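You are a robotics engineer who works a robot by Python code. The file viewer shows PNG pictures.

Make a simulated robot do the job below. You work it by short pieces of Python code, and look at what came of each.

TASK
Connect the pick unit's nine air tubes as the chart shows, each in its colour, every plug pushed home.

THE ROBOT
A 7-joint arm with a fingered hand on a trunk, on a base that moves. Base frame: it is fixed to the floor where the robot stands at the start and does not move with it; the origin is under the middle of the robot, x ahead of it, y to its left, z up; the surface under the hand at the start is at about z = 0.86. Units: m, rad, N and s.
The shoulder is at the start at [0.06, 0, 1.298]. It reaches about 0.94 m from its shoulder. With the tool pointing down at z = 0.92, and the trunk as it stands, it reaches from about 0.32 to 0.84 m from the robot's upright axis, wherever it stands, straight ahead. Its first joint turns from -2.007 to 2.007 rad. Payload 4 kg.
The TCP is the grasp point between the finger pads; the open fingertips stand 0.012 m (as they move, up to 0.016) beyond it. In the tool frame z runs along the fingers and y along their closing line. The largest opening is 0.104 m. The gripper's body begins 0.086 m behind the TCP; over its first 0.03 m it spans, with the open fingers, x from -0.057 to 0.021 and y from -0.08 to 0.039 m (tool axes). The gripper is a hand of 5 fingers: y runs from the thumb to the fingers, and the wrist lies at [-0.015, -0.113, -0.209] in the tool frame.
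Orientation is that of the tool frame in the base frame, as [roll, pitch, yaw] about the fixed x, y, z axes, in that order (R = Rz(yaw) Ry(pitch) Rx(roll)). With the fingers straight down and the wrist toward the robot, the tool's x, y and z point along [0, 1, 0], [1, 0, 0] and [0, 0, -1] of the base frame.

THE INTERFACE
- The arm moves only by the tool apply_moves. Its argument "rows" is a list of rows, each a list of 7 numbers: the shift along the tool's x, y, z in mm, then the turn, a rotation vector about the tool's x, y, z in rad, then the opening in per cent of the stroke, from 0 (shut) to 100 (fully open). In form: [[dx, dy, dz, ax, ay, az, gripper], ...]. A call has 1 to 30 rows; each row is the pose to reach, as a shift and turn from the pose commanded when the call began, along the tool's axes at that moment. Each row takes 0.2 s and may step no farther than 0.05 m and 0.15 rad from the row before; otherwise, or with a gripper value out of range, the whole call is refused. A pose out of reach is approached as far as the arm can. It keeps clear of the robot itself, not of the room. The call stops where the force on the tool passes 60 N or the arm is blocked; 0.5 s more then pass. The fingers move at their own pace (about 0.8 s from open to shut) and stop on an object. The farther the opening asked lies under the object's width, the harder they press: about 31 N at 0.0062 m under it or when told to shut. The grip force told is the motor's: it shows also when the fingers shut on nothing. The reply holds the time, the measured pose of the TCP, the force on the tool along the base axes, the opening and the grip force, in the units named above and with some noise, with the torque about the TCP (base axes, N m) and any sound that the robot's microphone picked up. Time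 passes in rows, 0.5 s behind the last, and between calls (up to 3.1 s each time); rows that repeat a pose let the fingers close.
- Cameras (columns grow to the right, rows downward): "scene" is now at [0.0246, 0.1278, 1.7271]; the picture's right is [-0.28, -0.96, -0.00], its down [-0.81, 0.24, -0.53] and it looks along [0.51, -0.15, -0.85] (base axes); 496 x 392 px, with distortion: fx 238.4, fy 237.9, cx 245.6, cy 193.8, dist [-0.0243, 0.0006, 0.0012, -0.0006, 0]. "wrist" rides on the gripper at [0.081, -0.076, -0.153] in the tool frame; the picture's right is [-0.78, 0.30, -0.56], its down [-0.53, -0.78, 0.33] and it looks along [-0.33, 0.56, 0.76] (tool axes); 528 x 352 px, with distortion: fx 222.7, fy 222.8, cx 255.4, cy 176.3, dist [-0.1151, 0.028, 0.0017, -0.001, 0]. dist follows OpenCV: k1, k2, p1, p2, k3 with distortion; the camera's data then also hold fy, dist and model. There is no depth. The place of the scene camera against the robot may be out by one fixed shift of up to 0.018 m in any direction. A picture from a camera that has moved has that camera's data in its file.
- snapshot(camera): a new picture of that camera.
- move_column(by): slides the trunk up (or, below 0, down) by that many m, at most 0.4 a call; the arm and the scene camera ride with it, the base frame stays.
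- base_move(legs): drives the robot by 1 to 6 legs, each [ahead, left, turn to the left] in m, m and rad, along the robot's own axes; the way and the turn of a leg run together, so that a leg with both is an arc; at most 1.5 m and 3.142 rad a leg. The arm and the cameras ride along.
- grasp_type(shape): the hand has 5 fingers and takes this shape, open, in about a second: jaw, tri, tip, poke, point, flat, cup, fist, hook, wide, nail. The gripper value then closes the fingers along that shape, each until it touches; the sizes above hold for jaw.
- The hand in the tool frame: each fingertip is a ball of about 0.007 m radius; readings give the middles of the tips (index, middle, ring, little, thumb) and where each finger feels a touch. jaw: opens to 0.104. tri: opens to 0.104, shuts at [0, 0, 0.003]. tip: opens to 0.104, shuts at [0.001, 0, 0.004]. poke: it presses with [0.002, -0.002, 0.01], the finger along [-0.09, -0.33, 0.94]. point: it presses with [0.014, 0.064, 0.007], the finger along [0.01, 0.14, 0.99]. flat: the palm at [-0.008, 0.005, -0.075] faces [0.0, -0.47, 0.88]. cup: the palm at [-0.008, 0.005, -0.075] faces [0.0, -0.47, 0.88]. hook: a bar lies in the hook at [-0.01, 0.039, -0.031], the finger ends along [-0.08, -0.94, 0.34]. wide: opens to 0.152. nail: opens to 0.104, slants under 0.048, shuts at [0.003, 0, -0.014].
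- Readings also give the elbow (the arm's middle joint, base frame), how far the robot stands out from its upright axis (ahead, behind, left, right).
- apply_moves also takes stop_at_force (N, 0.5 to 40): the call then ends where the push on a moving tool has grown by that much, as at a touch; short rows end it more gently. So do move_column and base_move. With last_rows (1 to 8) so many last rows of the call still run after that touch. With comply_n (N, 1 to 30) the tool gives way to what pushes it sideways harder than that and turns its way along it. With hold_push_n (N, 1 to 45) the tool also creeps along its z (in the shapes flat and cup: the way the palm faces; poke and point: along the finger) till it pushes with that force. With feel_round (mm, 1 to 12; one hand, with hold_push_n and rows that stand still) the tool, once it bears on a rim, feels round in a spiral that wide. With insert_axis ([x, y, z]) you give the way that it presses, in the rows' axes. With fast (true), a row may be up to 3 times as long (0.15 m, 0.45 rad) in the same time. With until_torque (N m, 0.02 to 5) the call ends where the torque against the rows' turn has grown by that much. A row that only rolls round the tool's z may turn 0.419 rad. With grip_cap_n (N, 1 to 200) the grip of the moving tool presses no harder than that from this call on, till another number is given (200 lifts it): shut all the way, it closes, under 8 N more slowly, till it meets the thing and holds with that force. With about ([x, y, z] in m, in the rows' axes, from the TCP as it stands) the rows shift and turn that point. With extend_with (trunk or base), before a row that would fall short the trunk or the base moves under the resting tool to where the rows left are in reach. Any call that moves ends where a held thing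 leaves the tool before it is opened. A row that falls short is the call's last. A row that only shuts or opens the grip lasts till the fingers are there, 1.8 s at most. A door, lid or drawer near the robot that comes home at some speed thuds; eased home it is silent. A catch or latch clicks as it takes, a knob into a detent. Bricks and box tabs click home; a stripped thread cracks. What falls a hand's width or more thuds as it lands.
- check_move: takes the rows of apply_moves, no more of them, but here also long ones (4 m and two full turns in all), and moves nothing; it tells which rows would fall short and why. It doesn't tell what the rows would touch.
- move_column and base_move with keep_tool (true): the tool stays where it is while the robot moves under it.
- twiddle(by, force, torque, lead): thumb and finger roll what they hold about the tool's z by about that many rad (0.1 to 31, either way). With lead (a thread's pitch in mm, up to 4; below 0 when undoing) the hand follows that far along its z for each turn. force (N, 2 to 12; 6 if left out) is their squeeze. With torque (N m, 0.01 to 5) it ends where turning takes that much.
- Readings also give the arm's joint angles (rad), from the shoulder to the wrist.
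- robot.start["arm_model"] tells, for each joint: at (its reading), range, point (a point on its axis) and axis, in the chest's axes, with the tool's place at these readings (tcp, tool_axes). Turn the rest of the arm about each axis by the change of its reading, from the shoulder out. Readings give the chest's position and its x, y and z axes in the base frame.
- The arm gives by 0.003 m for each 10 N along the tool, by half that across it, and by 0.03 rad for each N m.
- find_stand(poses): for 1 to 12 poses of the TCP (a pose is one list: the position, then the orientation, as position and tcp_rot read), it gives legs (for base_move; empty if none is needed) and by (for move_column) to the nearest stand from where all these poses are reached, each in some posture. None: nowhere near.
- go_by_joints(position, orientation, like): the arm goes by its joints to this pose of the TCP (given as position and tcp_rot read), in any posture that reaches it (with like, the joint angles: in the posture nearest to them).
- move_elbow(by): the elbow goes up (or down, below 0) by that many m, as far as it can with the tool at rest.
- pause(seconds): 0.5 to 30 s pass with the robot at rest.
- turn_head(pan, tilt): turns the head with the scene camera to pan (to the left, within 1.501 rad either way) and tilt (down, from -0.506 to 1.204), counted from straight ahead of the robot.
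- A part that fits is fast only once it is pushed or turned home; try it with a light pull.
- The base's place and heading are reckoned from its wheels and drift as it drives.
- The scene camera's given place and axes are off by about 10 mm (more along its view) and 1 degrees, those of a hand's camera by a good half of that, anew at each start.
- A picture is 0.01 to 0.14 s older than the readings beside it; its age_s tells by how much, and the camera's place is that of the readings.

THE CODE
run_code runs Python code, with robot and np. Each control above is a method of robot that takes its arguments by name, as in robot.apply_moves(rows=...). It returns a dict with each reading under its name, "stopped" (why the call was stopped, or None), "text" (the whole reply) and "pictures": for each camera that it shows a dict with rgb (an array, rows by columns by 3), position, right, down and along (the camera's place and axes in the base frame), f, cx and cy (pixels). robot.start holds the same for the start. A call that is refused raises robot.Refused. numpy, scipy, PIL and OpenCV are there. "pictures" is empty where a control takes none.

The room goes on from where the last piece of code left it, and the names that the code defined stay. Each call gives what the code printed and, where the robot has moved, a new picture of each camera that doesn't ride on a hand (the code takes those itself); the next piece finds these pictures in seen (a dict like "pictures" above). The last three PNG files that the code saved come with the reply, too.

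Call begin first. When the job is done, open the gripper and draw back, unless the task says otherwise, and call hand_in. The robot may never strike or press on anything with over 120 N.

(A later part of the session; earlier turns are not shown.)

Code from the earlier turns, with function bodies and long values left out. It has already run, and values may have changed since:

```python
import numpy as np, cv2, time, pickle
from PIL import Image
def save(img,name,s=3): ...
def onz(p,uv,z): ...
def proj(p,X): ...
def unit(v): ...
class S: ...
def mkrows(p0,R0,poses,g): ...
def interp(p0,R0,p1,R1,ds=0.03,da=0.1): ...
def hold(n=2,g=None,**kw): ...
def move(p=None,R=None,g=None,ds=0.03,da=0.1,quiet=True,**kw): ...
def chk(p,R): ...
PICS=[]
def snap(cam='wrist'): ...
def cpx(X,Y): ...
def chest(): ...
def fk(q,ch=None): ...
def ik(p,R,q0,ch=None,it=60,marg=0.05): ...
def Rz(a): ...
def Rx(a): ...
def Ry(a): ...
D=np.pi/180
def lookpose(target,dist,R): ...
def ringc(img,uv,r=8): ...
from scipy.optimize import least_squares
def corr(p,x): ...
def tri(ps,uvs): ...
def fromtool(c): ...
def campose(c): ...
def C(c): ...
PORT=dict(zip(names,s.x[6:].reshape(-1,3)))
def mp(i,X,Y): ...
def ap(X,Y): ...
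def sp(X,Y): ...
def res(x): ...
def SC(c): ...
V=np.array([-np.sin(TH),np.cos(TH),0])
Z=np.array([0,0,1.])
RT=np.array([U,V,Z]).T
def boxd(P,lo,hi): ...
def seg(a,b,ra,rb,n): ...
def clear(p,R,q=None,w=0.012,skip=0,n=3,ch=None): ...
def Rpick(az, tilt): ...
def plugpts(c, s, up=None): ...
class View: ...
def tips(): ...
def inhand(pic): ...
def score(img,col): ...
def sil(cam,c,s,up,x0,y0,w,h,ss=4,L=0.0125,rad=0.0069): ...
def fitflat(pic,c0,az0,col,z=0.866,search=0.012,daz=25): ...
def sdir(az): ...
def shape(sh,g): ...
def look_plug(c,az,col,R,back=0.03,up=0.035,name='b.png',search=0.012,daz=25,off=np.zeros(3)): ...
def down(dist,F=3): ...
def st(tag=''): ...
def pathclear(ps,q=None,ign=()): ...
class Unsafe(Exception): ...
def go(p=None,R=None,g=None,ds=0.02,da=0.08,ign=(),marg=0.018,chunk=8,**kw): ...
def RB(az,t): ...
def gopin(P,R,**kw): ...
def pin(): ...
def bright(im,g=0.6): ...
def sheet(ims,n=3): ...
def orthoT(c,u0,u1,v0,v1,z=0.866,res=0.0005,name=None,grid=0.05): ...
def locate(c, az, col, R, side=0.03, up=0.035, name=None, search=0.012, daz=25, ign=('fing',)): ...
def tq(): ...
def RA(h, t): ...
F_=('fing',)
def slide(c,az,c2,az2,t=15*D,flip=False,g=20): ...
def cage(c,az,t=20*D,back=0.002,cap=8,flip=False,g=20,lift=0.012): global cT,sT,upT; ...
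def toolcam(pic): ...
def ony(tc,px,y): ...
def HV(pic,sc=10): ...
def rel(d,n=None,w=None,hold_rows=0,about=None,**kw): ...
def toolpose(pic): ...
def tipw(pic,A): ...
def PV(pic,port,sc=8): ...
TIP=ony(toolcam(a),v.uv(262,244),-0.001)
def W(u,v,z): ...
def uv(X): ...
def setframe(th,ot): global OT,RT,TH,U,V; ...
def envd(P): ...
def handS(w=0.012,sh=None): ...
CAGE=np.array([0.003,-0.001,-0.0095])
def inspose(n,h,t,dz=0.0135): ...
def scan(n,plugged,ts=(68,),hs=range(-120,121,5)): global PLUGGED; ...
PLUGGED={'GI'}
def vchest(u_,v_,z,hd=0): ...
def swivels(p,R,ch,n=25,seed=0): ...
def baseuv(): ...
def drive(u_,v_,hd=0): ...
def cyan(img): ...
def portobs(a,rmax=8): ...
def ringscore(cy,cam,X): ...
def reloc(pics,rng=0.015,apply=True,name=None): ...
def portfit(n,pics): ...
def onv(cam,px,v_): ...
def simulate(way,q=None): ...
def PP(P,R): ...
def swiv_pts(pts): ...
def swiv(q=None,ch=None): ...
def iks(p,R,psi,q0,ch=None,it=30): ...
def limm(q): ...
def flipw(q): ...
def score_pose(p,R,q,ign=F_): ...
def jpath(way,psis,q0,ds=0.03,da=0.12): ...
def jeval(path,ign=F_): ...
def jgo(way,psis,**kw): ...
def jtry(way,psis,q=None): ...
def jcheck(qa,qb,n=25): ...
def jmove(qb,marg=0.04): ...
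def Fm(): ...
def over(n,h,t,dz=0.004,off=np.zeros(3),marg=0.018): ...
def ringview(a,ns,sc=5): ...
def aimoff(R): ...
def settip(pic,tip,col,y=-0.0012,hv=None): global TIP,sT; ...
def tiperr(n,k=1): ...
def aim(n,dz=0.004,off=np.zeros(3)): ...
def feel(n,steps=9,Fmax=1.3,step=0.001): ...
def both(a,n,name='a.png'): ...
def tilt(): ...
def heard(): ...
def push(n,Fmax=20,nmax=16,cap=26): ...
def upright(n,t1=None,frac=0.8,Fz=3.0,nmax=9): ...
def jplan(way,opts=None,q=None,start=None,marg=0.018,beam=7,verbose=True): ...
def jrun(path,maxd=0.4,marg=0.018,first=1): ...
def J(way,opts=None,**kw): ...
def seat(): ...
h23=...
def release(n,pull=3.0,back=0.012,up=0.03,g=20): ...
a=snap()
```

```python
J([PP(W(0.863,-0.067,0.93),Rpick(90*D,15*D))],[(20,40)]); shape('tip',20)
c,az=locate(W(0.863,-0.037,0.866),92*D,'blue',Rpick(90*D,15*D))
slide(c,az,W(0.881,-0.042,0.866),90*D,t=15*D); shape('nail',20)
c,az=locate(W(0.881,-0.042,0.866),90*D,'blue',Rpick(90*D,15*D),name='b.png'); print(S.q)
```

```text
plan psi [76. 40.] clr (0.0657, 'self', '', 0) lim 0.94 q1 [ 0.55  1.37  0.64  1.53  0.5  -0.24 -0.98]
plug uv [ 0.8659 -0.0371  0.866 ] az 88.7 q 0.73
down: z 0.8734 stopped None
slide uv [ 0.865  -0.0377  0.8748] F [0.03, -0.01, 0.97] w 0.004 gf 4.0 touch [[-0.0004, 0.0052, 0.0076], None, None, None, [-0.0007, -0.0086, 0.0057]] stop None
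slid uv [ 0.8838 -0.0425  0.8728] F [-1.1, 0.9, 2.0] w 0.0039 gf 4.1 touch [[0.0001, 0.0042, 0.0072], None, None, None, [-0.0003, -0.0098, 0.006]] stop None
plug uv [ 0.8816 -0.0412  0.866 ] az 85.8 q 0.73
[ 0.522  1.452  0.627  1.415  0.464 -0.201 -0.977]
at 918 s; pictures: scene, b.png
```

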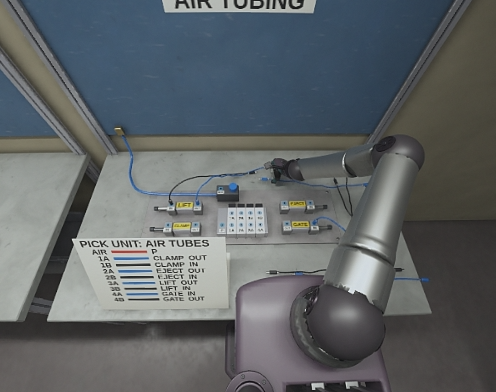

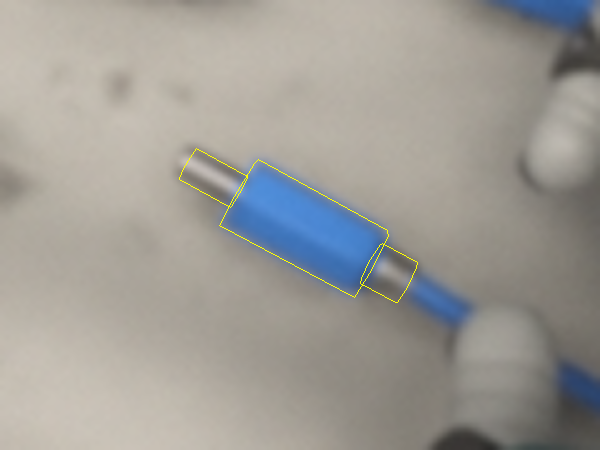

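```python
cage(c,az,t=15*D,back=0.003); seat()
gopin(pin()+Z*0.04,S.R,ign=F_,ds=0.012)
J([PP(W(0.84,-0.08,0.99),Rpick(130*D,0)),PP(W(0.78,-0.11,1.0),Rpick(165*D,-40*D)),inspose('EO',-15,74,0.055)])
hold(4); st(); print(clear(S.p,S.R,S.q,n=3),swiv()/D)
a=snap(); both(a,'EO'); Image.fromarray(ringview(a,['GO','EO'],6)).save('b.png')
```

```text
down: z 0.8548 stopped [None, None, None, None, [-0.002, -0.0209, -0.0079]]
  pin z 0.8675760394212538 [[-0.0015, 0.0167, -0.0074], None, None, None, [-0.0023, -0.0203, -0.0084]]
shut uv [ 0.8824 -0.0417  0.8524] F [0.12, -0.02, 2.94] w 0.0101 gf 4.6 touch [[0.0027, 0.008, -0.0125], None, None, None, [0.0014, -0.0073, -0.0127]] stop None
up uv [ 0.8836 -0.0414  0.8649] F [0.1, -0.17, 0.05] w 0.0086 gf 3.7 touch [[0.0032, 0.0054, -0.0117], None, None, None, [0.0017, -0.0083, -0.0122]] stop None
seated uv [ 0.8835 -0.0414  0.8648] F [0.03, -0.13, -0.2] w 0.0082 gf 6.7 touch [[0.003, 0.0049, -0.0119], None, None, None, [0.0019, -0.0083, -0.013]] stop None
plan psi [ 39. -25. -25.   0.] clr (0.0654, 'plate', 'h58', 21) lim 0.42 q1 [ 0.3   1.38  0.    2.06 -0.67 -1.59 -1.59]
 uv [ 0.7354 -0.1116  0.9693] F [0.0, -0.05, -0.15] w 0.0078 gf 6.8 touch [[0.0028, 0.0051, -0.0101], None, None, None, [0.0008, -0.0065, -0.009]] stop None
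[(0.0463, 'plate', 'h58'), (0.048, 'gate', 'h58'), (0.0487, 'eject', 'h1')] 0.8151104495808142
at 956 s; pictures: scene, a.png, b.png
```

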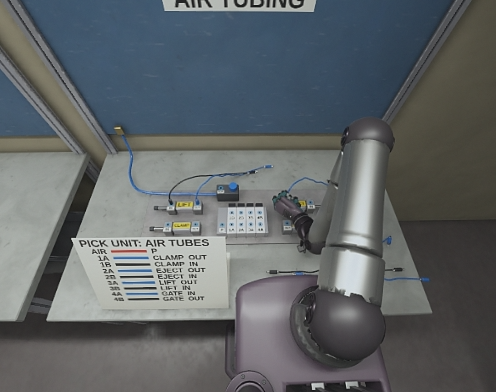

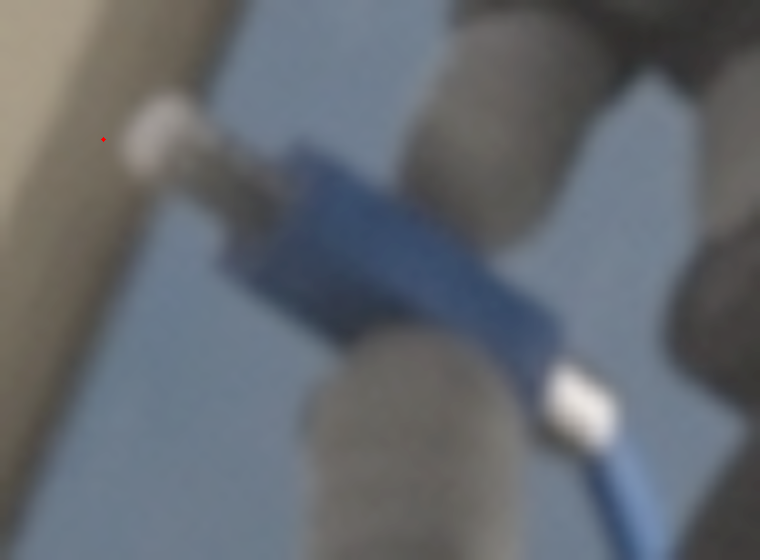

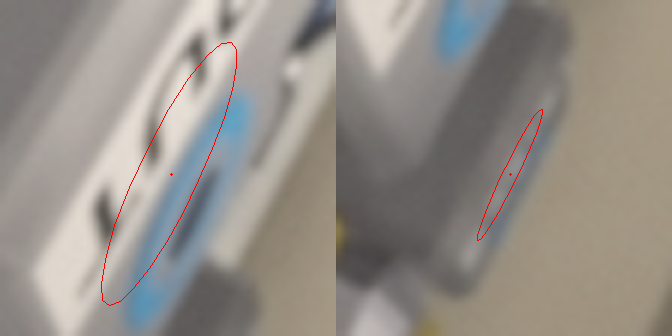

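```python
h24=r'''
def ringfix(a,clicks,ns,sc=6,sig=0.0018):
    cam=C(a); obs=[]
    for n,(X,Y) in clicks.items():
        v=View(a,PORT[n],28,28,sc); obs.append((n,v.uv(X-ns.index(n)*56*sc,Y)))
    f=lambda x:np.r_[np.concatenate([(proj(cam,PORT[n]+x)-u)/0.7 for n,u in obs]),x/sig]
    r=least_squares(f,np.zeros(3),x_scale=0.001); print('offset mm',(r.x@RT*1000).round(1),'res',r.fun.round(1)); return r.x
'''
exec(h24)
off=ringfix(a,{'GO':(194,216),'EO':(520,189)},['GO','EO'])
settip(a,(130,118),(600,443),y=-0.002)
hold(10,0,grip_cap_n=28); st()
R=RA(-15*D,76*D); go(PORT['EO']+off+Z*0.008-R@TIP,R,ds=0.006,da=0.04,ign=F_,marg=0.015); hold(3); a=snap(); both(a,'EO'); print(clear(S.p,S.R,S.q,n=4))
```

```text
offset mm [ 1.7 -1.2  2. ] res [-0.2 -0.6  0.3  0.7  1.  -0.5  1.1]
TIP [ 0.0322 -0.002  -0.0141] theta 99.5 len 0.0528 axis z at x=3mm -0.0092
 uv [ 0.7354 -0.1117  0.9693] F [0.01, -0.02, -0.34] w 0.006 gf 12.4 touch [[0.0019, 0.0041, -0.0096], None, None, None, [0.0012, -0.0076, -0.008]] stop None
[(0.0166, 'plate', 'h58'), (0.0241, 'table', 'h58'), (0.0292, 'gate', 'h58'), (0.0298, 'eject', 'h14')]
at 960 s; pictures: scene, a.png
```

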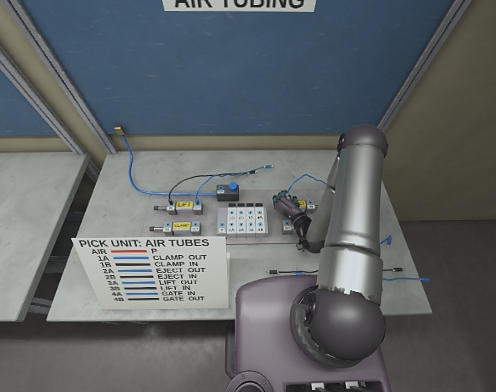

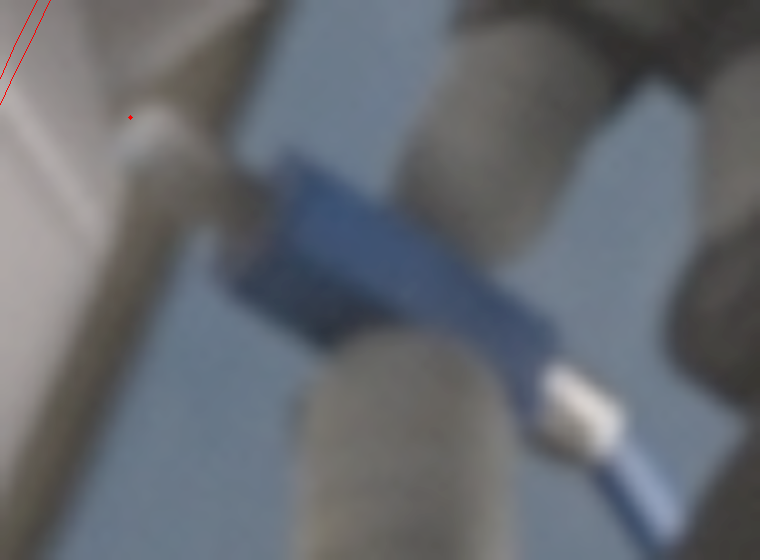

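```python
settip(a,(118,128),(608,447),y=-0.0006)
a=aim('EO',dz=0.005,off=off*[1,1,0]); a=feel('EO',steps=10); both(a,'EO')
```

```text
TIP [ 0.0309 -0.0006 -0.009 ] theta 91.3 len 0.0499 axis z at x=3mm -0.0084
aim err [-1.   0.6 -0.2] F0 [-0.36 -0.36 -0.1 ]
  feel cmd 4.0 [ 0.8 -0.4  3.9] F [ 0.3  0.1 -0.2] gf 13.0 w 0.0056
  feel cmd 3.0 [ 0.7 -1.3  3.2] F [ 0.1 -0.1 -0.6] gf 12.5 w 0.0055
  feel cmd 2.0 [ 1.3 -1.1  2.7] F [ 0.   0.1 -0.1] gf 12.7 w 0.0048
  feel cmd 1.0 [ 1.8 -0.8  0.6] F [ 0.2 -0.1 -0.1] gf 12.4 w 0.0048
  feel cmd 0.0 [ 1.  -0.5  0.6] F [ 0.2  0.1 -0.1] gf 12.5 w 0.0048
  feel cmd -1.0 [ 0.1  0.1 -1. ] F [ 0.1  0.1 -0.4] gf 12.3 w 0.0048
  feel cmd -2.0 [ 0.4 -0.2 -2.1] F [-0.4  0.3  1.3] gf 12.7 w 0.0047
at 971 s; pictures: scene, a.png
```

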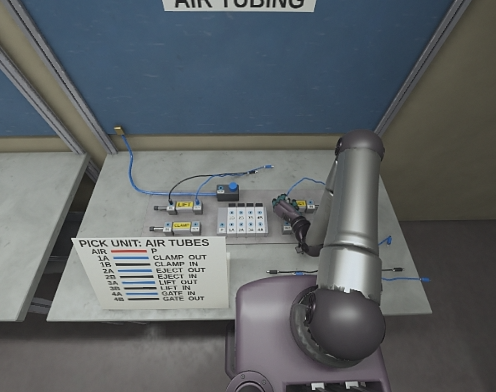

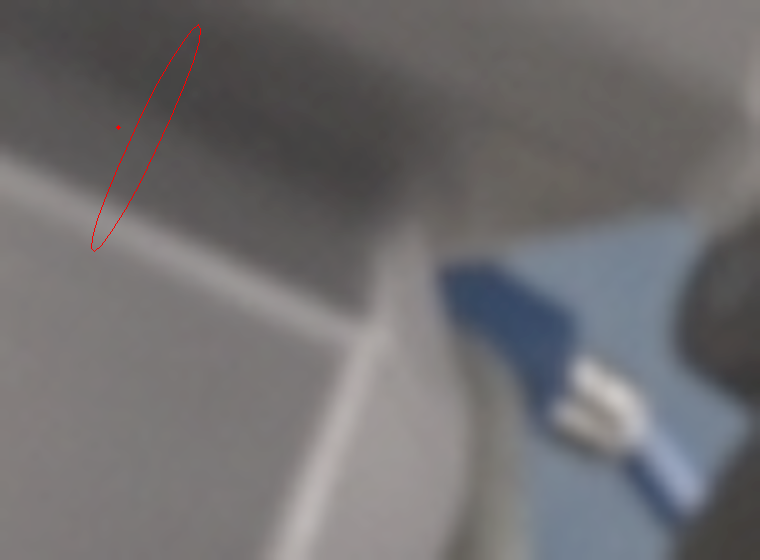

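```python
h25=r'''
def finish(n,t1,frac=0.7,z0=0.002):
    upright(n,t1,frac=frac)
    if Fm()[2]>6 or S.r['gripper_width']<0.002 or np.hypot(*Fm()[:2])>6: print('not pushing'); return False
    push(n)
    if not S.snapped: print('NO SNAP'); return False
    for k in range(3):
        if Fm()[2]>14: break
        rel(-Z*0.001,hold_rows=3); print('  home?',Fm(),(tiperr(n)[0]@RT*1000).round(1),heard())
    print('  clr',clear(S.p,S.R,S.q,n=2),'T',S.r['wrist_torque'])
    return True
'''
exec(h25)
if finish('EO',71): print(release('EO'))
```

```text
upright by [-4.3  1.5  0. ] tilt 76.0
  up [-0.3  0.8 -3.4] F [-0.1 -0.7  0.7] gf 4.3 w 0.0063 t 74.8
  up [-1.6  0.2 -4.6] F [ 0.7 -0.   1.5] gf 4.6 w 0.0063 t 73.9
  up [-3.6  0.4 -4.5] F [ 0.7 -0.6  2.3] gf 9.7 w 0.0063 t 72.2
  up [-4.5  1.8 -4.4] F [ 3.  -0.2  2.7] gf 9.9 w 0.0055 t 71.3
  push [-5.2  1.  -5.5] F [ 0.4 -1.6  2.6] gf 30.7 w 0.0032 
  push [-4.6  1.2 -5.7] F [ 0.9 -0.9  4.3] gf 30.8 w 0.0032 
  push [-4.2  1.  -7.7] F [ 0.5 -0.5  4.6] gf 31.2 w 0.0032 
  push [-4.8  1.5 -7.8] F [ 0.8 -0.6  8. ] gf 31.2 w 0.0032 
  push [-4.2  1.6 -8.3] F [-0.5 -0.5 11.8] gf 30.9 w 0.0032 
  push [-4.6  1.  -8.8] F [ 0.  -0.2 13.1] gf 31.4 w 0.0033 
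  push [-5.   1.3 -8.9] F [ 0.  -0.1 13. ] gf 31.0 w 0.0033 
  push [ -4.4   0.7 -10.7] F [ 0.3  0.8 14.2] gf 31.5 w 0.0033 
  push [ -4.4   1.4 -11.2] F [-1.2  0.  16.1] gf 31.5 w 0.0033 
  push [ -5.7   1.5 -14.2] F [-0.6  0.4 13.4] gf 30.8 w 0.0038 ['heard: snap']
  push [ -5.8   2.  -15.3] F [-1.9 -0.2 12.6] gf 31.1 w 0.0033 
  home? [-0.9  -0.39 14.27] [ -4.9   1.4 -15.9] []
  clr [(0.0041, 'eject', 'h14'), (0.0111, 'table', 'h58')] T [-0.01, 0.13, 0.01]
pull [-1.87  0.25 -6.03] steps 3 tip [ -5.5   2.  -13.7]
released uv [ 0.7291 -0.1083  0.9567] F [0.6, -0.8, -0.3] w 0.0213 gf 0.0 touch None stop None
True
at 996 s; pictures: scene
```

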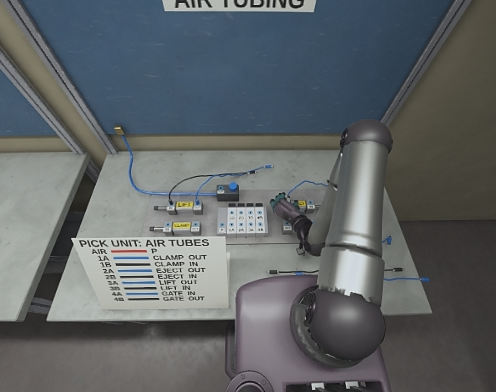

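```python
J([PP(W(0.71,-0.11,1.01),RA(-15*D,55*D)),PP(W(0.68,-0.2,1.10),Rpick(130*D,0))])
b=SC(robot.start['pictures']['scene']); print('leg foot',uv(onz(b,(432/3,995/3),0.0)))
def bestposes(poses,ch):
    out=[]
    for p,R in poses:
        res=[]
        for psi in(0,20,40,60,80):
            q,e=iks(p,R,psi*D,np.array([0.2,1.5,0.5,1.6,-0.5,-0.9,-1.5]),ch,it=50); q[[4,6]]=(q[[4,6]]+np.pi)%(2*np.pi)-np.pi
            if limm(flipw(q))>limm(q): q=flipw(q)
            if e>0.002 or limm(q)<0.1: continue
            _,_,pts,_=fk(q,ch); A=np.array(seg(pts[5],pts[3],.05,.06,10)+seg(pts[3],pts[1],.068,.068,6)); o=envd(A[:,:3]); cl=min(float((d-A[:,3]).min()) for d in o.values())
            H=handS(); Pw=np.vstack([A[:10,:3],p+H[:,:3]@R.T]); sf=(boxd((Pw-ch[0])@ch[1],[-0.2,-0.15,-0.21],[0.17,0.2,-0.11])-np.r_[A[:10,3],H[:,3]]).min()
            res.append('%d:%d'%(psi,min(cl,sf)*1000))
        out.append(' '.join(res))
    return out
poses=[PP(W(0.468,-0.05,0.868),Rpick(90*D,20*D)),PP(W(0.40,0.03,0.868),Rpick(90*D,20*D)),inspose('1B',10,72,0.04),inspose('CI',40,72,0.04),inspose('AIR',-42,70,0.04),inspose('P',20,72,0.04)]
for bb in[(0.05,-0.1),(0.05,-0.22),(0.12,-0.22),(0.16,-0.25)]: print(bb,bestposes(poses,vchest(bb[0],bb[1],1.28)))
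```

```text
plan psi [  1. -25. -25.] clr (0.07, 'self', '', 0) lim 0.41 q1 [-0.04  0.72 -0.69  2.04 -1.62 -1.01  0.75]
leg foot [0.3557 0.6681 0.    ]
(0.05, -0.1) ['0:84 20:84 40:84 60:52 80:20', '0:18 20:18 40:18 60:18 80:18', '0:93 20:93 40:93 60:93 80:93', '0:-35 20:-20 40:-2 60:15 80:22', '0:-22 20:-17 40:-17 60:-14 80:-7', '0:88 20:96 40:96 60:96 80:96']
(0.05, -0.22) ['0:84 20:84 40:84 60:84 80:84', '0:18 20:18 40:18 60:18 80:18', '0:93 20:93 40:93 60:93 80:93', '0:-31 20:-13 40:3 60:16 80:22', '0:-43 20:-35 40:-29 60:-20 80:-12', '0:93 20:96 40:96 60:96 80:96']
(0.12, -0.22) ['0:16 20:16 40:16 60:16 80:16', '0:-46 20:-36 40:-30 60:-28 80:-28', '0:93 20:93 40:93 60:93 80:93', '0:-26 20:-5 40:14 60:29 80:36', '0:-21 20:-11 40:-4 60:3 80:11', '0:90 20:96 40:96 60:96 80:96']
(0.16, -0.25) ['0:-18 20:-18 40:-18 60:-18 80:-18', '0:-40 20:-45 40:-53 60:-50 80:-43', '0:93 20:93 40:93 60:93 80:93', '0:-20 20:1 40:21 60:35 80:43', '0:-16 20:-4 40:4 60:12 80:21', '0:89 20:96 40:96 60:96 80:96']
at 1006 s; pictures: scene
```

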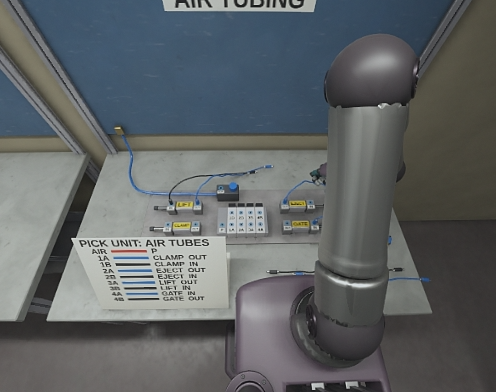

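```python
drive(0.04,-0.10)
R=Rpick(110*D,20*D)@Rx(15*D); J([(lookpose(W(0.62,-0.06,0.914),0.34,R),R)],[(0,20,40)]); hold(2); a=snap(); reloc([a])
J([PP(W(0.47,-0.33,1.02),Rpick(90*D,15*D))],[(0,20,40)]); hold(2); a=snap(); orthoT(C(a),0.32,0.75,-0.35,0.15,res=0.0006,name='a.png'); print(S.q)
```

```text
base (array([ 0.042 , -0.1023]), np.float64(0.005012228881780129)) None
plan psi [-25.   0.] clr (0.1682, 'self', '', 3) lim 0.63 q1 [ 0.25  0.79  0.    1.77 -2.23 -0.64  1.84]
reloc mm,mm,deg [ 0.9073 -0.6167  0.2484] score 25.7 [['1A', '1B', '2A', '2B', '3A', '3B', '4A', '4B', 'P']]
plan psi [-3.  0.] clr (0.1453, 'self', '', 6) lim 0.74 q1 [ 0.86  0.89  0.    1.89 -1.66 -0.64  1.  ]
[ 0.822  0.888 -0.047  1.89  -1.646 -0.667  1.009]
at 1018 s; pictures: scene, a.png
```

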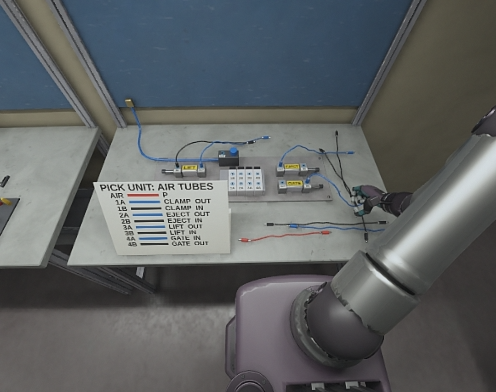

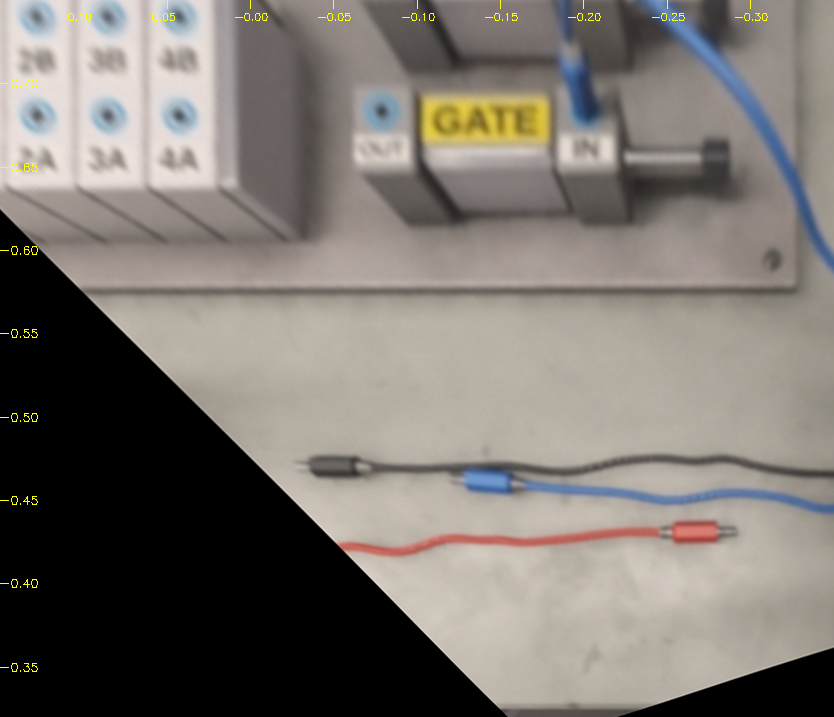

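```python
J([PP(W(0.469,-0.08,0.93),Rpick(90*D,20*D))],[(0,20,40)]); shape('tip',20)
c,az=locate(W(0.469,-0.05,0.866),90*D,'black',Rpick(90*D,20*D))
slide(c,az,W(0.505,0.0,0.866),85*D,t=20*D); shape('nail',20)
c,az=locate(W(0.505,0.0,0.866),85*D,'black',Rpick(88*D,20*D),name='b.png')
cage(c,az,t=20*D,back=0.003); seat()
gopin(pin()+Z*0.04,S.R,ign=F_,ds=0.012)
J([PP(W(0.58,0.03,0.99),Rpick(130*D,10*D)),PP(W(0.66,0.08,1.0),Rpick(185*D,-35*D)),inspose('1B',5,76,0.06)])
hold(6,0,grip_cap_n=24); st(); print(clear(S.p,S.R,S.q,n=3),swiv()/D)
a=snap(); both(a,'1B'); ns=['3A','2A','1A','1B']; Image.fromarray(ringview(a,ns,6)).save('c.png')
```

```text
plan psi [-2.  0.] clr (0.0951, 'self', '', 7) lim 0.51 q1 [ 0.25  1.15 -0.    2.14 -0.59 -0.85  0.41]
plug uv [ 0.4673 -0.0501  0.866 ] az 89.2 q 0.53
down: z 0.8727 stopped None
slide uv [ 0.4656 -0.0513  0.873 ] F [-0.01, -0.02, 1.22] w 0.0068 gf 4.0 touch [[0.0007, 0.0047, 0.0063], None, None, None, [-0.0013, -0.0084, 0.006]] stop None
slid uv [0.5048 0.0006 0.8724] F [-0.2, -1.6, 1.4] w 0.0076 gf 3.8 touch [[0.0001, 0.0053, 0.0059], None, None, None, [-0.0007, -0.0078, 0.0051]] stop None
plug uv [0.5031 0.002  0.866 ] az 86.1 q 0.5
down: z 0.854 stopped None
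  pin z 0.8681174665119071 [[-0.0026, 0.0127, -0.0071], None, None, None, [-0.0015, -0.021, -0.0083]]
shut uv [0.5036 0.0015 0.8537] F [0.36, -0.34, 2.09] w 0.0093 gf 5.2 touch [[0.0026, 0.0067, -0.0121], None, None, None, [0.002, -0.0083, -0.0133]] stop None
up uv [0.5029 0.0008 0.8643] F [-0.1, -0.12, -0.26] w 0.0083 gf 3.3 touch [[0.003, 0.0069, -0.0115], None, None, None, [0.0021, -0.0079, -0.0136]] stop None
seated uv [0.5028 0.0007 0.8643] F [0.08, -0.24, -0.25] w 0.0066 gf 6.9 touch [[0.0009, 0.0039, -0.0101], None, None, None, [0.0051, -0.0082, -0.0108]] stop None
plan psi [  8. -25. -25. -25.] clr (0.0475, 'chart', 'arm3', 20) lim 0.61 q1 [-0.48  1.41 -0.37  1.58 -0.39 -1.36 -1.02]
 uv [0.6948 0.1021 0.975 ] F [-0.31, -0.04, -0.37] w 0.0052 gf 11.2 touch [[0.0053, 0.0049, -0.0077], None, None, None, [0.0051, -0.0062, -0.0088]] stop None
[(0.0483, 'table', 'h58'), (0.0521, 'manif', 'h6'), (0.053, 'chart', 'arm3')] -24.29171413819034
at 1073 s; pictures: scene, b.png, a.png, c.png
```

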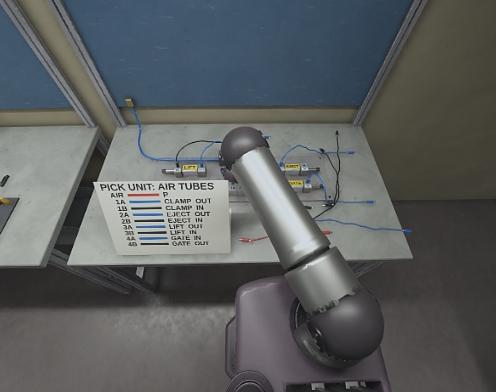

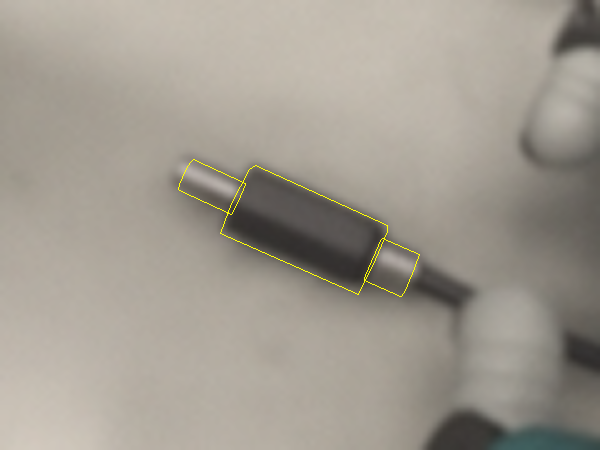

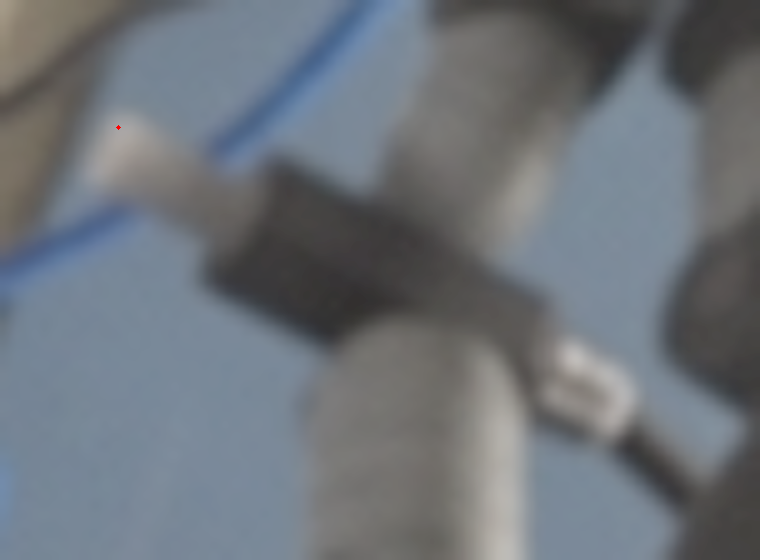

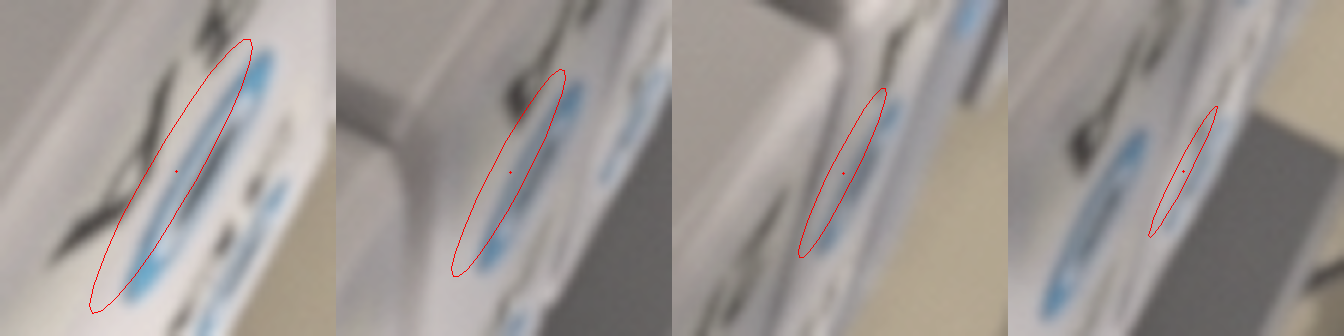

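```python
off=ringfix(a,{'3A':(203,176),'2A':(533,178),'1A':(862,178),'1B':(1197,176)},ns)
settip(a,(95,140),(622,430),y=-0.0006)
def approach(n,h,t,off):
    R=RA(h*D,t*D); go(PORT[n]+off+Z*0.008-R@TIP,R,ds=0.006,da=0.04,ign=F_,marg=0.014); hold(3); a=snap(); both(a,n,'b.png'); print(clear(S.p,S.R,S.q,n=3)); return a
a=approach('1B',5,76,off)
a=aim('1B',dz=0.005,off=off*[1,1,0]); a=feel('1B',steps=10); both(a,'1B')
```

```text
offset mm [-0.1  0.4  1.7] res [ 0.2  0.1 -0.1 -0.1 -0.3  0.1  0.1 -0.4 -0.1  0.2  0.9]
TIP [ 0.0308 -0.0006 -0.0054] theta 82.4 len 0.0484 axis z at x=3mm -0.0091
[(0.0246, 'table', 'h58'), (0.0293, 'manif', 'h3'), (0.0381, 'plate', 'h58')]
aim err [ 0.2 -1.9  2. ] F0 [-0.1   0.12  0.23]
  feel cmd 4.0 [-1.  -1.   5.2] F [ 0.  -0.2  0. ] gf 10.6 w 0.0051
  feel cmd 3.0 [-0.8 -0.3  3.2] F [-0.1 -0.1  0.1] gf 10.6 w 0.005
  feel cmd 2.0 [-1.1 -1.   2.8] F [-0.2  0.2  0.1] gf 10.4 w 0.0045
  feel cmd 1.0 [-0.7 -0.3  1.2] F [ 0.   0.2 -0.4] gf 10.8 w 0.0045
  feel cmd 0.0 [-1.2  0.1 -0.1] F [-0.5  0.1  0.8] gf 10.8 w 0.0046
  feel cmd -1.0 [-1.2  0.1 -0.4] F [-0.7  0.4  0.2] gf 11.1 w 0.0052
  feel cmd -2.0 [-1.6 -0.1 -2.1] F [0.6 0.7 1.4] gf 11.0 w 0.0052
at 1084 s; pictures: scene, b.png, a.png
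```

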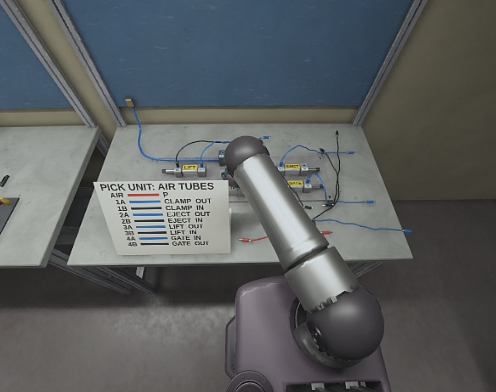

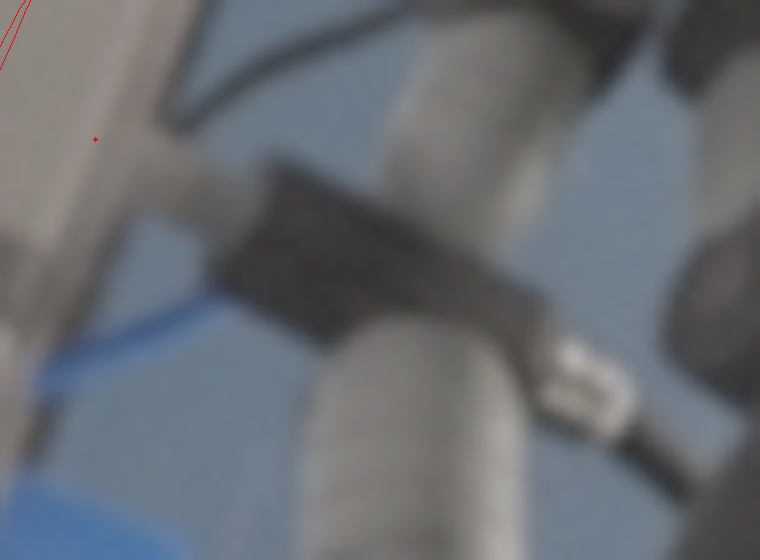

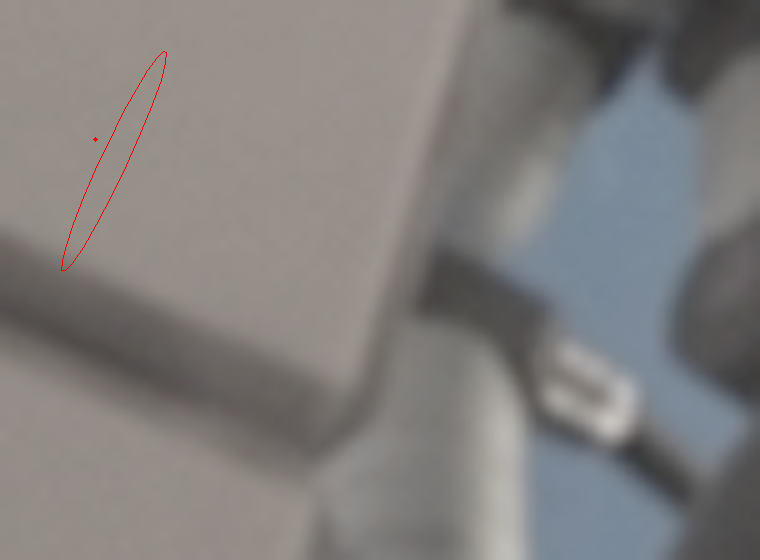

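```python
if finish('1B',73):
    print(release('1B'))
    J([PP(W(0.66,0.09,1.01),RA(5*D,55*D)),PP(W(0.56,-0.05,1.08),Rpick(140*D,0)),PP(W(0.50,-0.33,1.08),Rpick(90*D,15*D))],[None,None,(20,40)]); hold(2)
    a=snap(); save(a['rgb'],'a.png',2)
```

```text
upright by [-1.9  0.2  0. ] tilt 75.8
  up [-3.7 -0.  -2.4] F [ 0.5 -0.5  1.9] gf 9.6 w 0.0049 t 74.6
  up [-3.9 -0.3 -2.6] F [ 0.4 -0.8  2.9] gf 10.7 w 0.0049 t 73.1
  push [-4.3 -0.4 -3. ] F [ 1.2 -1.2  3.8] gf 30.7 w 0.0032 
  push [-4.3 -0.2 -5.2] F [ 0.5 -0.4  5. ] gf 30.5 w 0.0033 
  push [-4.8 -1.2 -6.2] F [ 0.3 -1.   4.9] gf 31.4 w 0.0033 
  push [-5.2 -0.8 -6.2] F [ 0.2 -0.1  6.6] gf 31.0 w 0.0033 
  push [-4.7 -0.3 -6.7] F [-0.1 -0.6  7.7] gf 31.1 w 0.0033 
  push [-3.2 -1.  -8.4] F [-0.6 -1.  10.8] gf 30.9 w 0.0033 
  push [-4.4 -0.8 -8.7] F [ 0.2 -0.4 12. ] gf 30.4 w 0.0035 
  push [-4.3 -1.1 -8.7] F [-0.9 -0.2 12.7] gf 30.9 w 0.0035 
  push [ -4.7  -1.2 -10.5] F [ 0.5  0.2 12.7] gf 31.4 w 0.0035 ['heard: snap']
  push [ -4.6  -1.2 -10.7] F [ 0.6  0.4 10.6] gf 30.7 w 0.0035 
  home? [ 0.15  0.26 11.63] [ -4.6  -0.7 -12.6] []
  home? [-1.34  0.98 12.58] [ -4.5  -0.6 -12.7] []
  home? [-1.65  0.33 16.18] [ -4.1   0.3 -12.6] []
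  clr [(0.0078, 'manif', 'h3'), (0.0093, 'table', 'h58')] T [-0.04, 0.16, 0.0]
pull [ 1.64  1.76 -4.12] steps 4 tip [ -4.4  -0.  -11.1]
released uv [0.6815 0.1005 0.9613] F [0.0, -0.3, 0.3] w 0.0209 gf 0.1 touch None stop None
True
plan psi [-24. -25.   0.  20.] clr (0.0577, 'chart', 'arm2', 0) lim 0.57 q1 [ 1.19  0.82  0.49  1.85 -2.29 -0.4   1.57]
at 1123 s; pictures: scene, a.png
```

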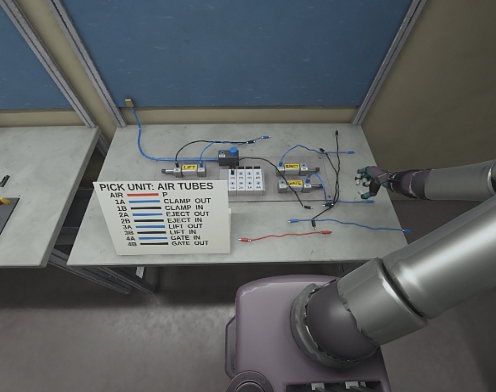

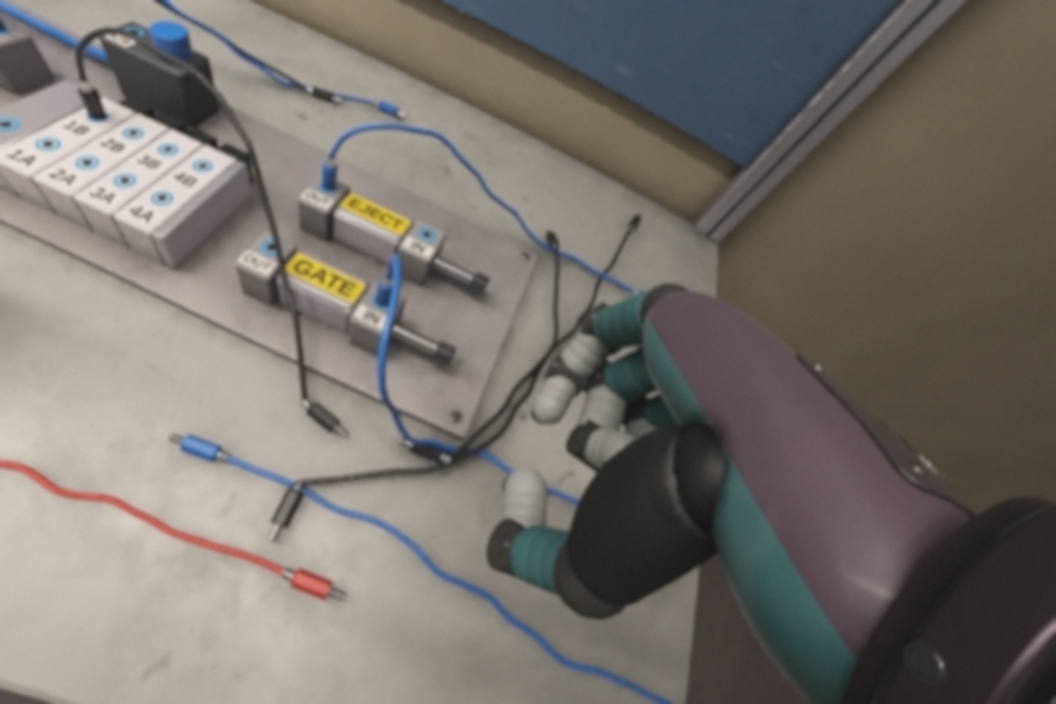

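```python
R=Rpick(90*D,25*D)@Rx(15*D); J([(lookpose(W(0.50,-0.38,0.866),0.36,R),R)],[(0,20,40)]); hold(2); a=snap(); orthoT(C(a),0.32,0.72,-0.5,0.05,res=0.0005,name='a.png');
```

```text
plan psi [16.  0.] clr (0.1437, 'self', '', 3) lim 0.43 q1 [ 1.02  0.97 -0.    1.54 -2.43 -0.93  1.68]
at 1127 s; pictures: scene, a.png
```

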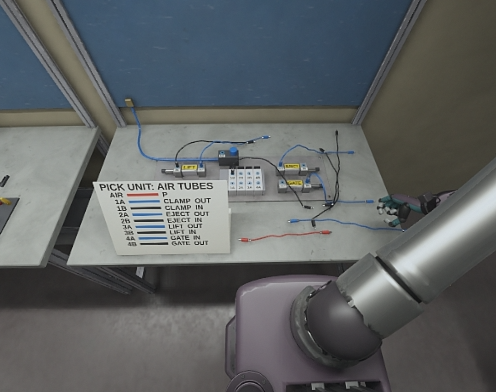

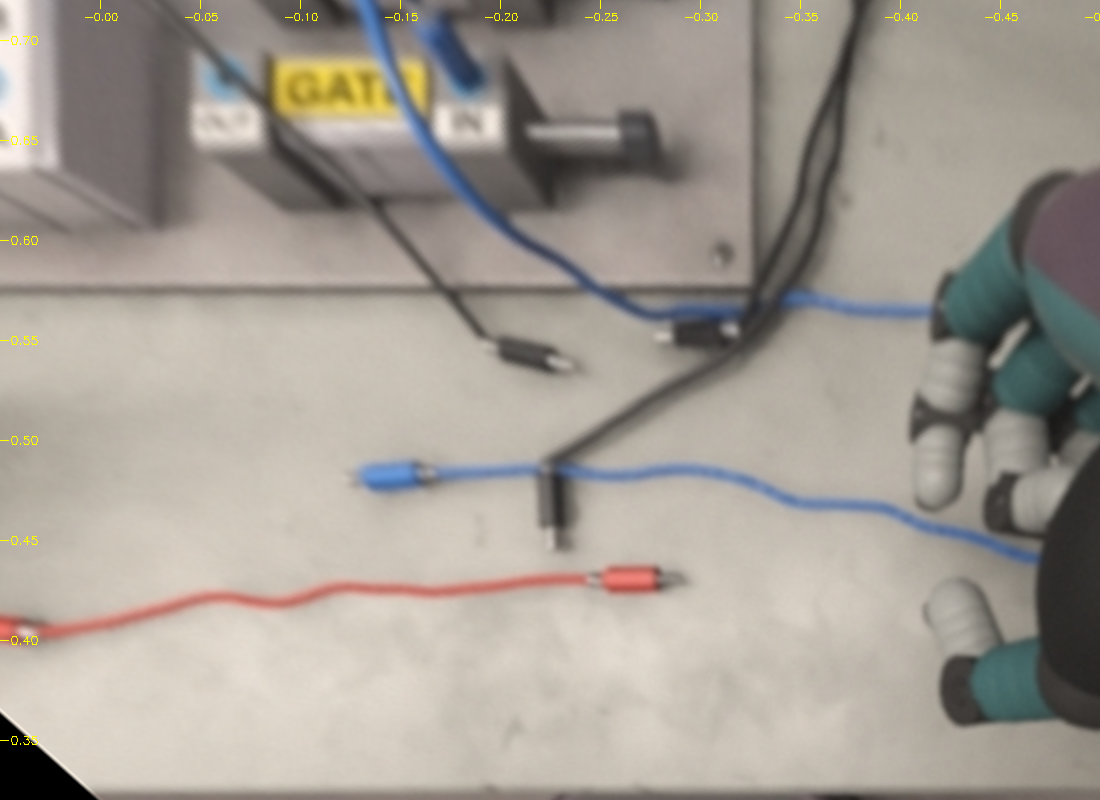

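```python
c=W(0.5425,-0.215,0.866); az=256*D
J([PP(W(0.53,-0.25,1.0),Rpick(170*D,10*D)),PP(W(0.55,-0.19,0.94),Rpick(az,5*D))]); shape('tip',20)
c,az=locate(c,az,'black',Rpick(az,5*D),name='b.png'); print(S.q)
```

```text
plan psi [ -2. -25. -25.] clr (0.0907, 'self', '', 20) lim 0.12 q1 [-0.07  1.38 -0.42  1.07 -2.74 -1.43 -0.09]
plug uv [ 0.5426 -0.2111  0.866 ] az 255.1 q 0.26
[-0.124  1.431 -0.52   1.063 -2.634 -1.433 -0.136]
at 1140 s; pictures: scene, b.png
```

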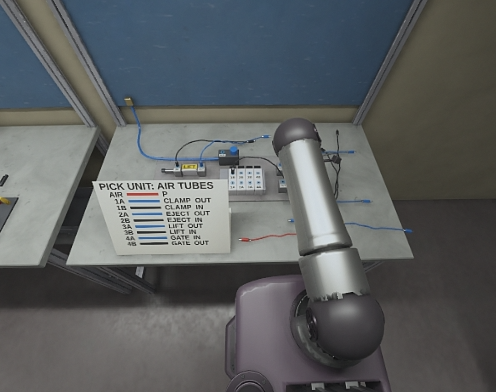

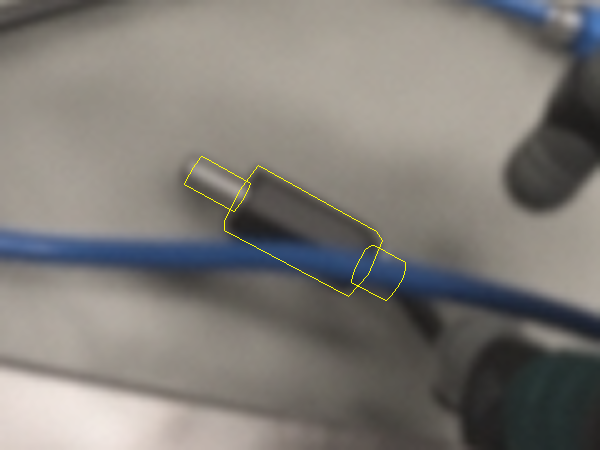

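```python
slide(c,az,W(0.522,-0.175,0.866),180*D,t=5*D); shape('nail',20)
c,az=locate(W(0.522,-0.175,0.866),180*D,'black',Rpick(180*D,10*D),name='b.png',up=0.045); print(S.q); save(PICS[-1]['rgb'],'a.png',1.5)
```

```text
down: z 0.8718 stopped None
slide uv [ 0.5435 -0.2097  0.8719] F [-0.54, 0.14, 2.25] w 0.005 gf 4.4 touch [[-0.0003, 0.0075, 0.0073], None, None, None, [0.0001, -0.0057, 0.0052]] stop None
slid uv [ 0.5235 -0.1767  0.8752] F [1.0, -1.0, 4.9] w 0.0051 gf 4.1 touch [[-0.0002, 0.006, 0.0071], None, None, None, [-0.0015, -0.0073, 0.0059]] stop None
plug uv [ 0.5186 -0.1788  0.866 ] az 166.0 q 0.39
[ 0.042  1.417 -0.548  1.216 -1.963 -1.354  0.609]
at 1161 s; pictures: scene, b.png, a.png
```

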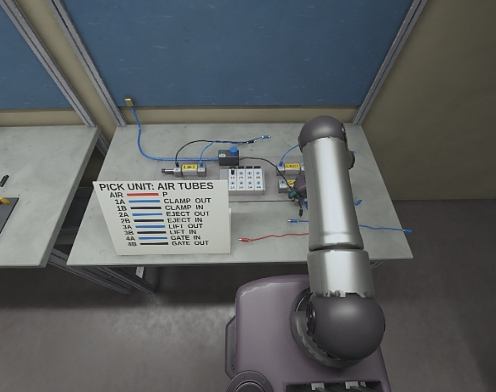

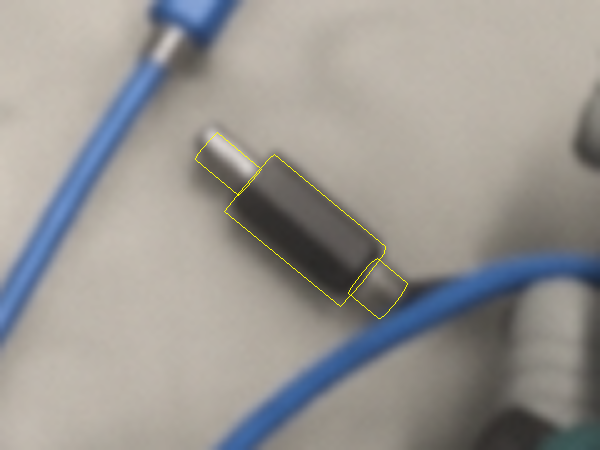

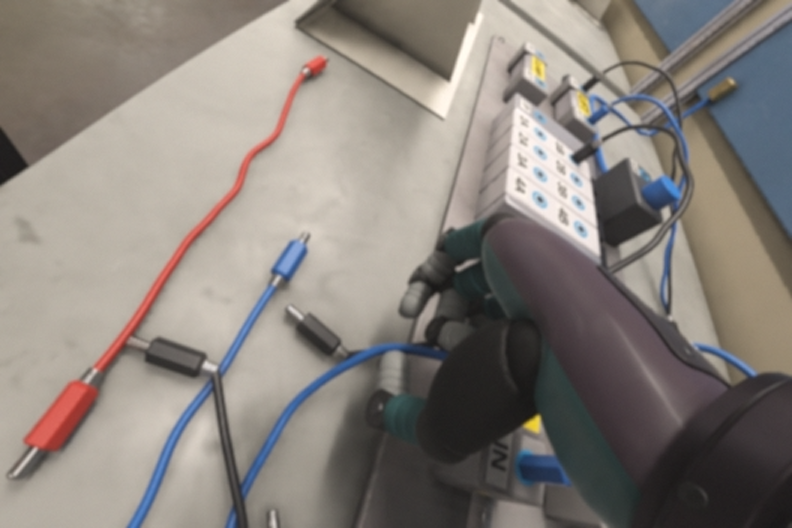

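```python
hold(6,90); gopin(pin()+Z*0.03+V*0.01,S.R,ign=F_); gopin(pin()+Z*0.05+V*0.04,S.R,ign=F_); shape('tip',20); hold(2); save(snap()['rgb'],'a.png',1.5)
```

```text
at 1169 s; pictures: scene, a.png
```

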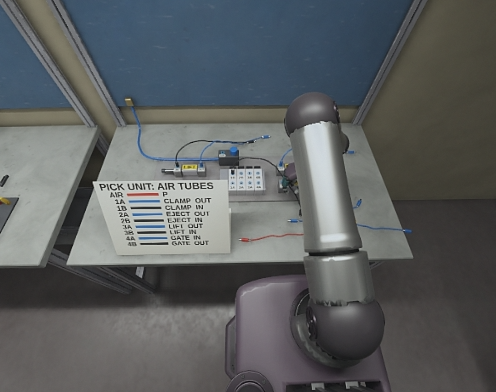

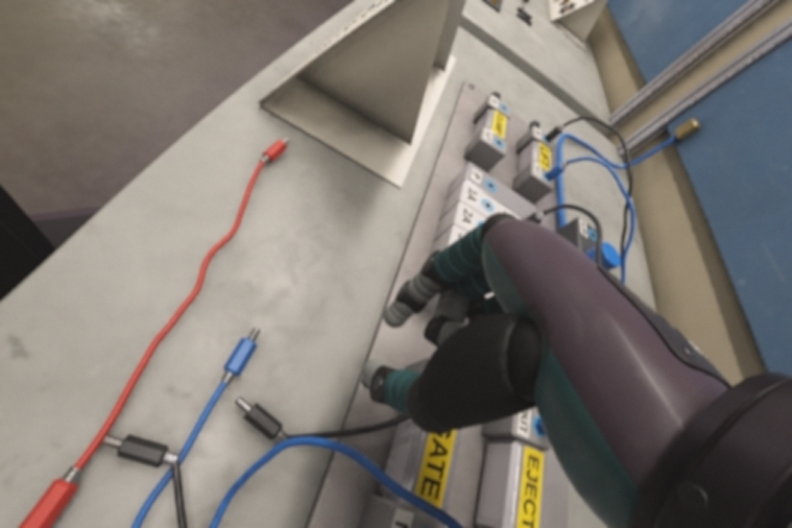

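```python
def slide(c,az,c2,az2,t=15*D,flip=False,g=20,wide=0):
    shape('tip',g); f=np.pi if flip else 0
    R=Rpick(az+f,t); gopin(c+Z*0.035,R,ign=F_); gopin(c+Z*0.017,R,ign=F_); down(0.018,2.5)
    hold(6,0,grip_cap_n=4); st('slide')
    z=pin()[2]+0.0003; R2=Rpick(az2+f,t); P=np.array([c2[0],c2[1],z])
    try: gopin(P,R2,ign=F_,ds=0.007,da=0.05,chunk=30)
    except Unsafe as e: print(e)
    st('slid'); hold(4,g); rel(Z*0.02,n=3)
    if wide: hold(4,wide)
    rel(Z*0.025,n=3)
slide(c,az,W(0.52,-0.06,0.866),175*D,t=5*D,wide=60); shape('nail',20)
c,az=locate(W(0.52,-0.06,0.866),175*D,'black',Rpick(175*D,10*D),name='b.png',up=0.045); save(PICS[-1]['rgb'],'a.png',1.5)
```

```text
down: z 0.8714 stopped None
slide uv [ 0.5194 -0.1794  0.8723] F [-0.02, 0.04, 1.06] w 0.0064 gf 3.7 touch [[0.0017, 0.0066, 0.0067], None, None, None, [-0.0003, -0.007, 0.0055]] stop None
slid uv [ 0.5208 -0.0596  0.8716] F [0.2, -2.2, 4.5] w 0.0065 gf 4.4 touch [[0.0009, 0.0063, 0.0064], None, None, None, [0.0, -0.0079, 0.0069]] stop None
plug uv [ 0.5214 -0.0285  0.866 ] az 168.7 q 0.0
at 1192 s; pictures: scene, b.png, a.png
```

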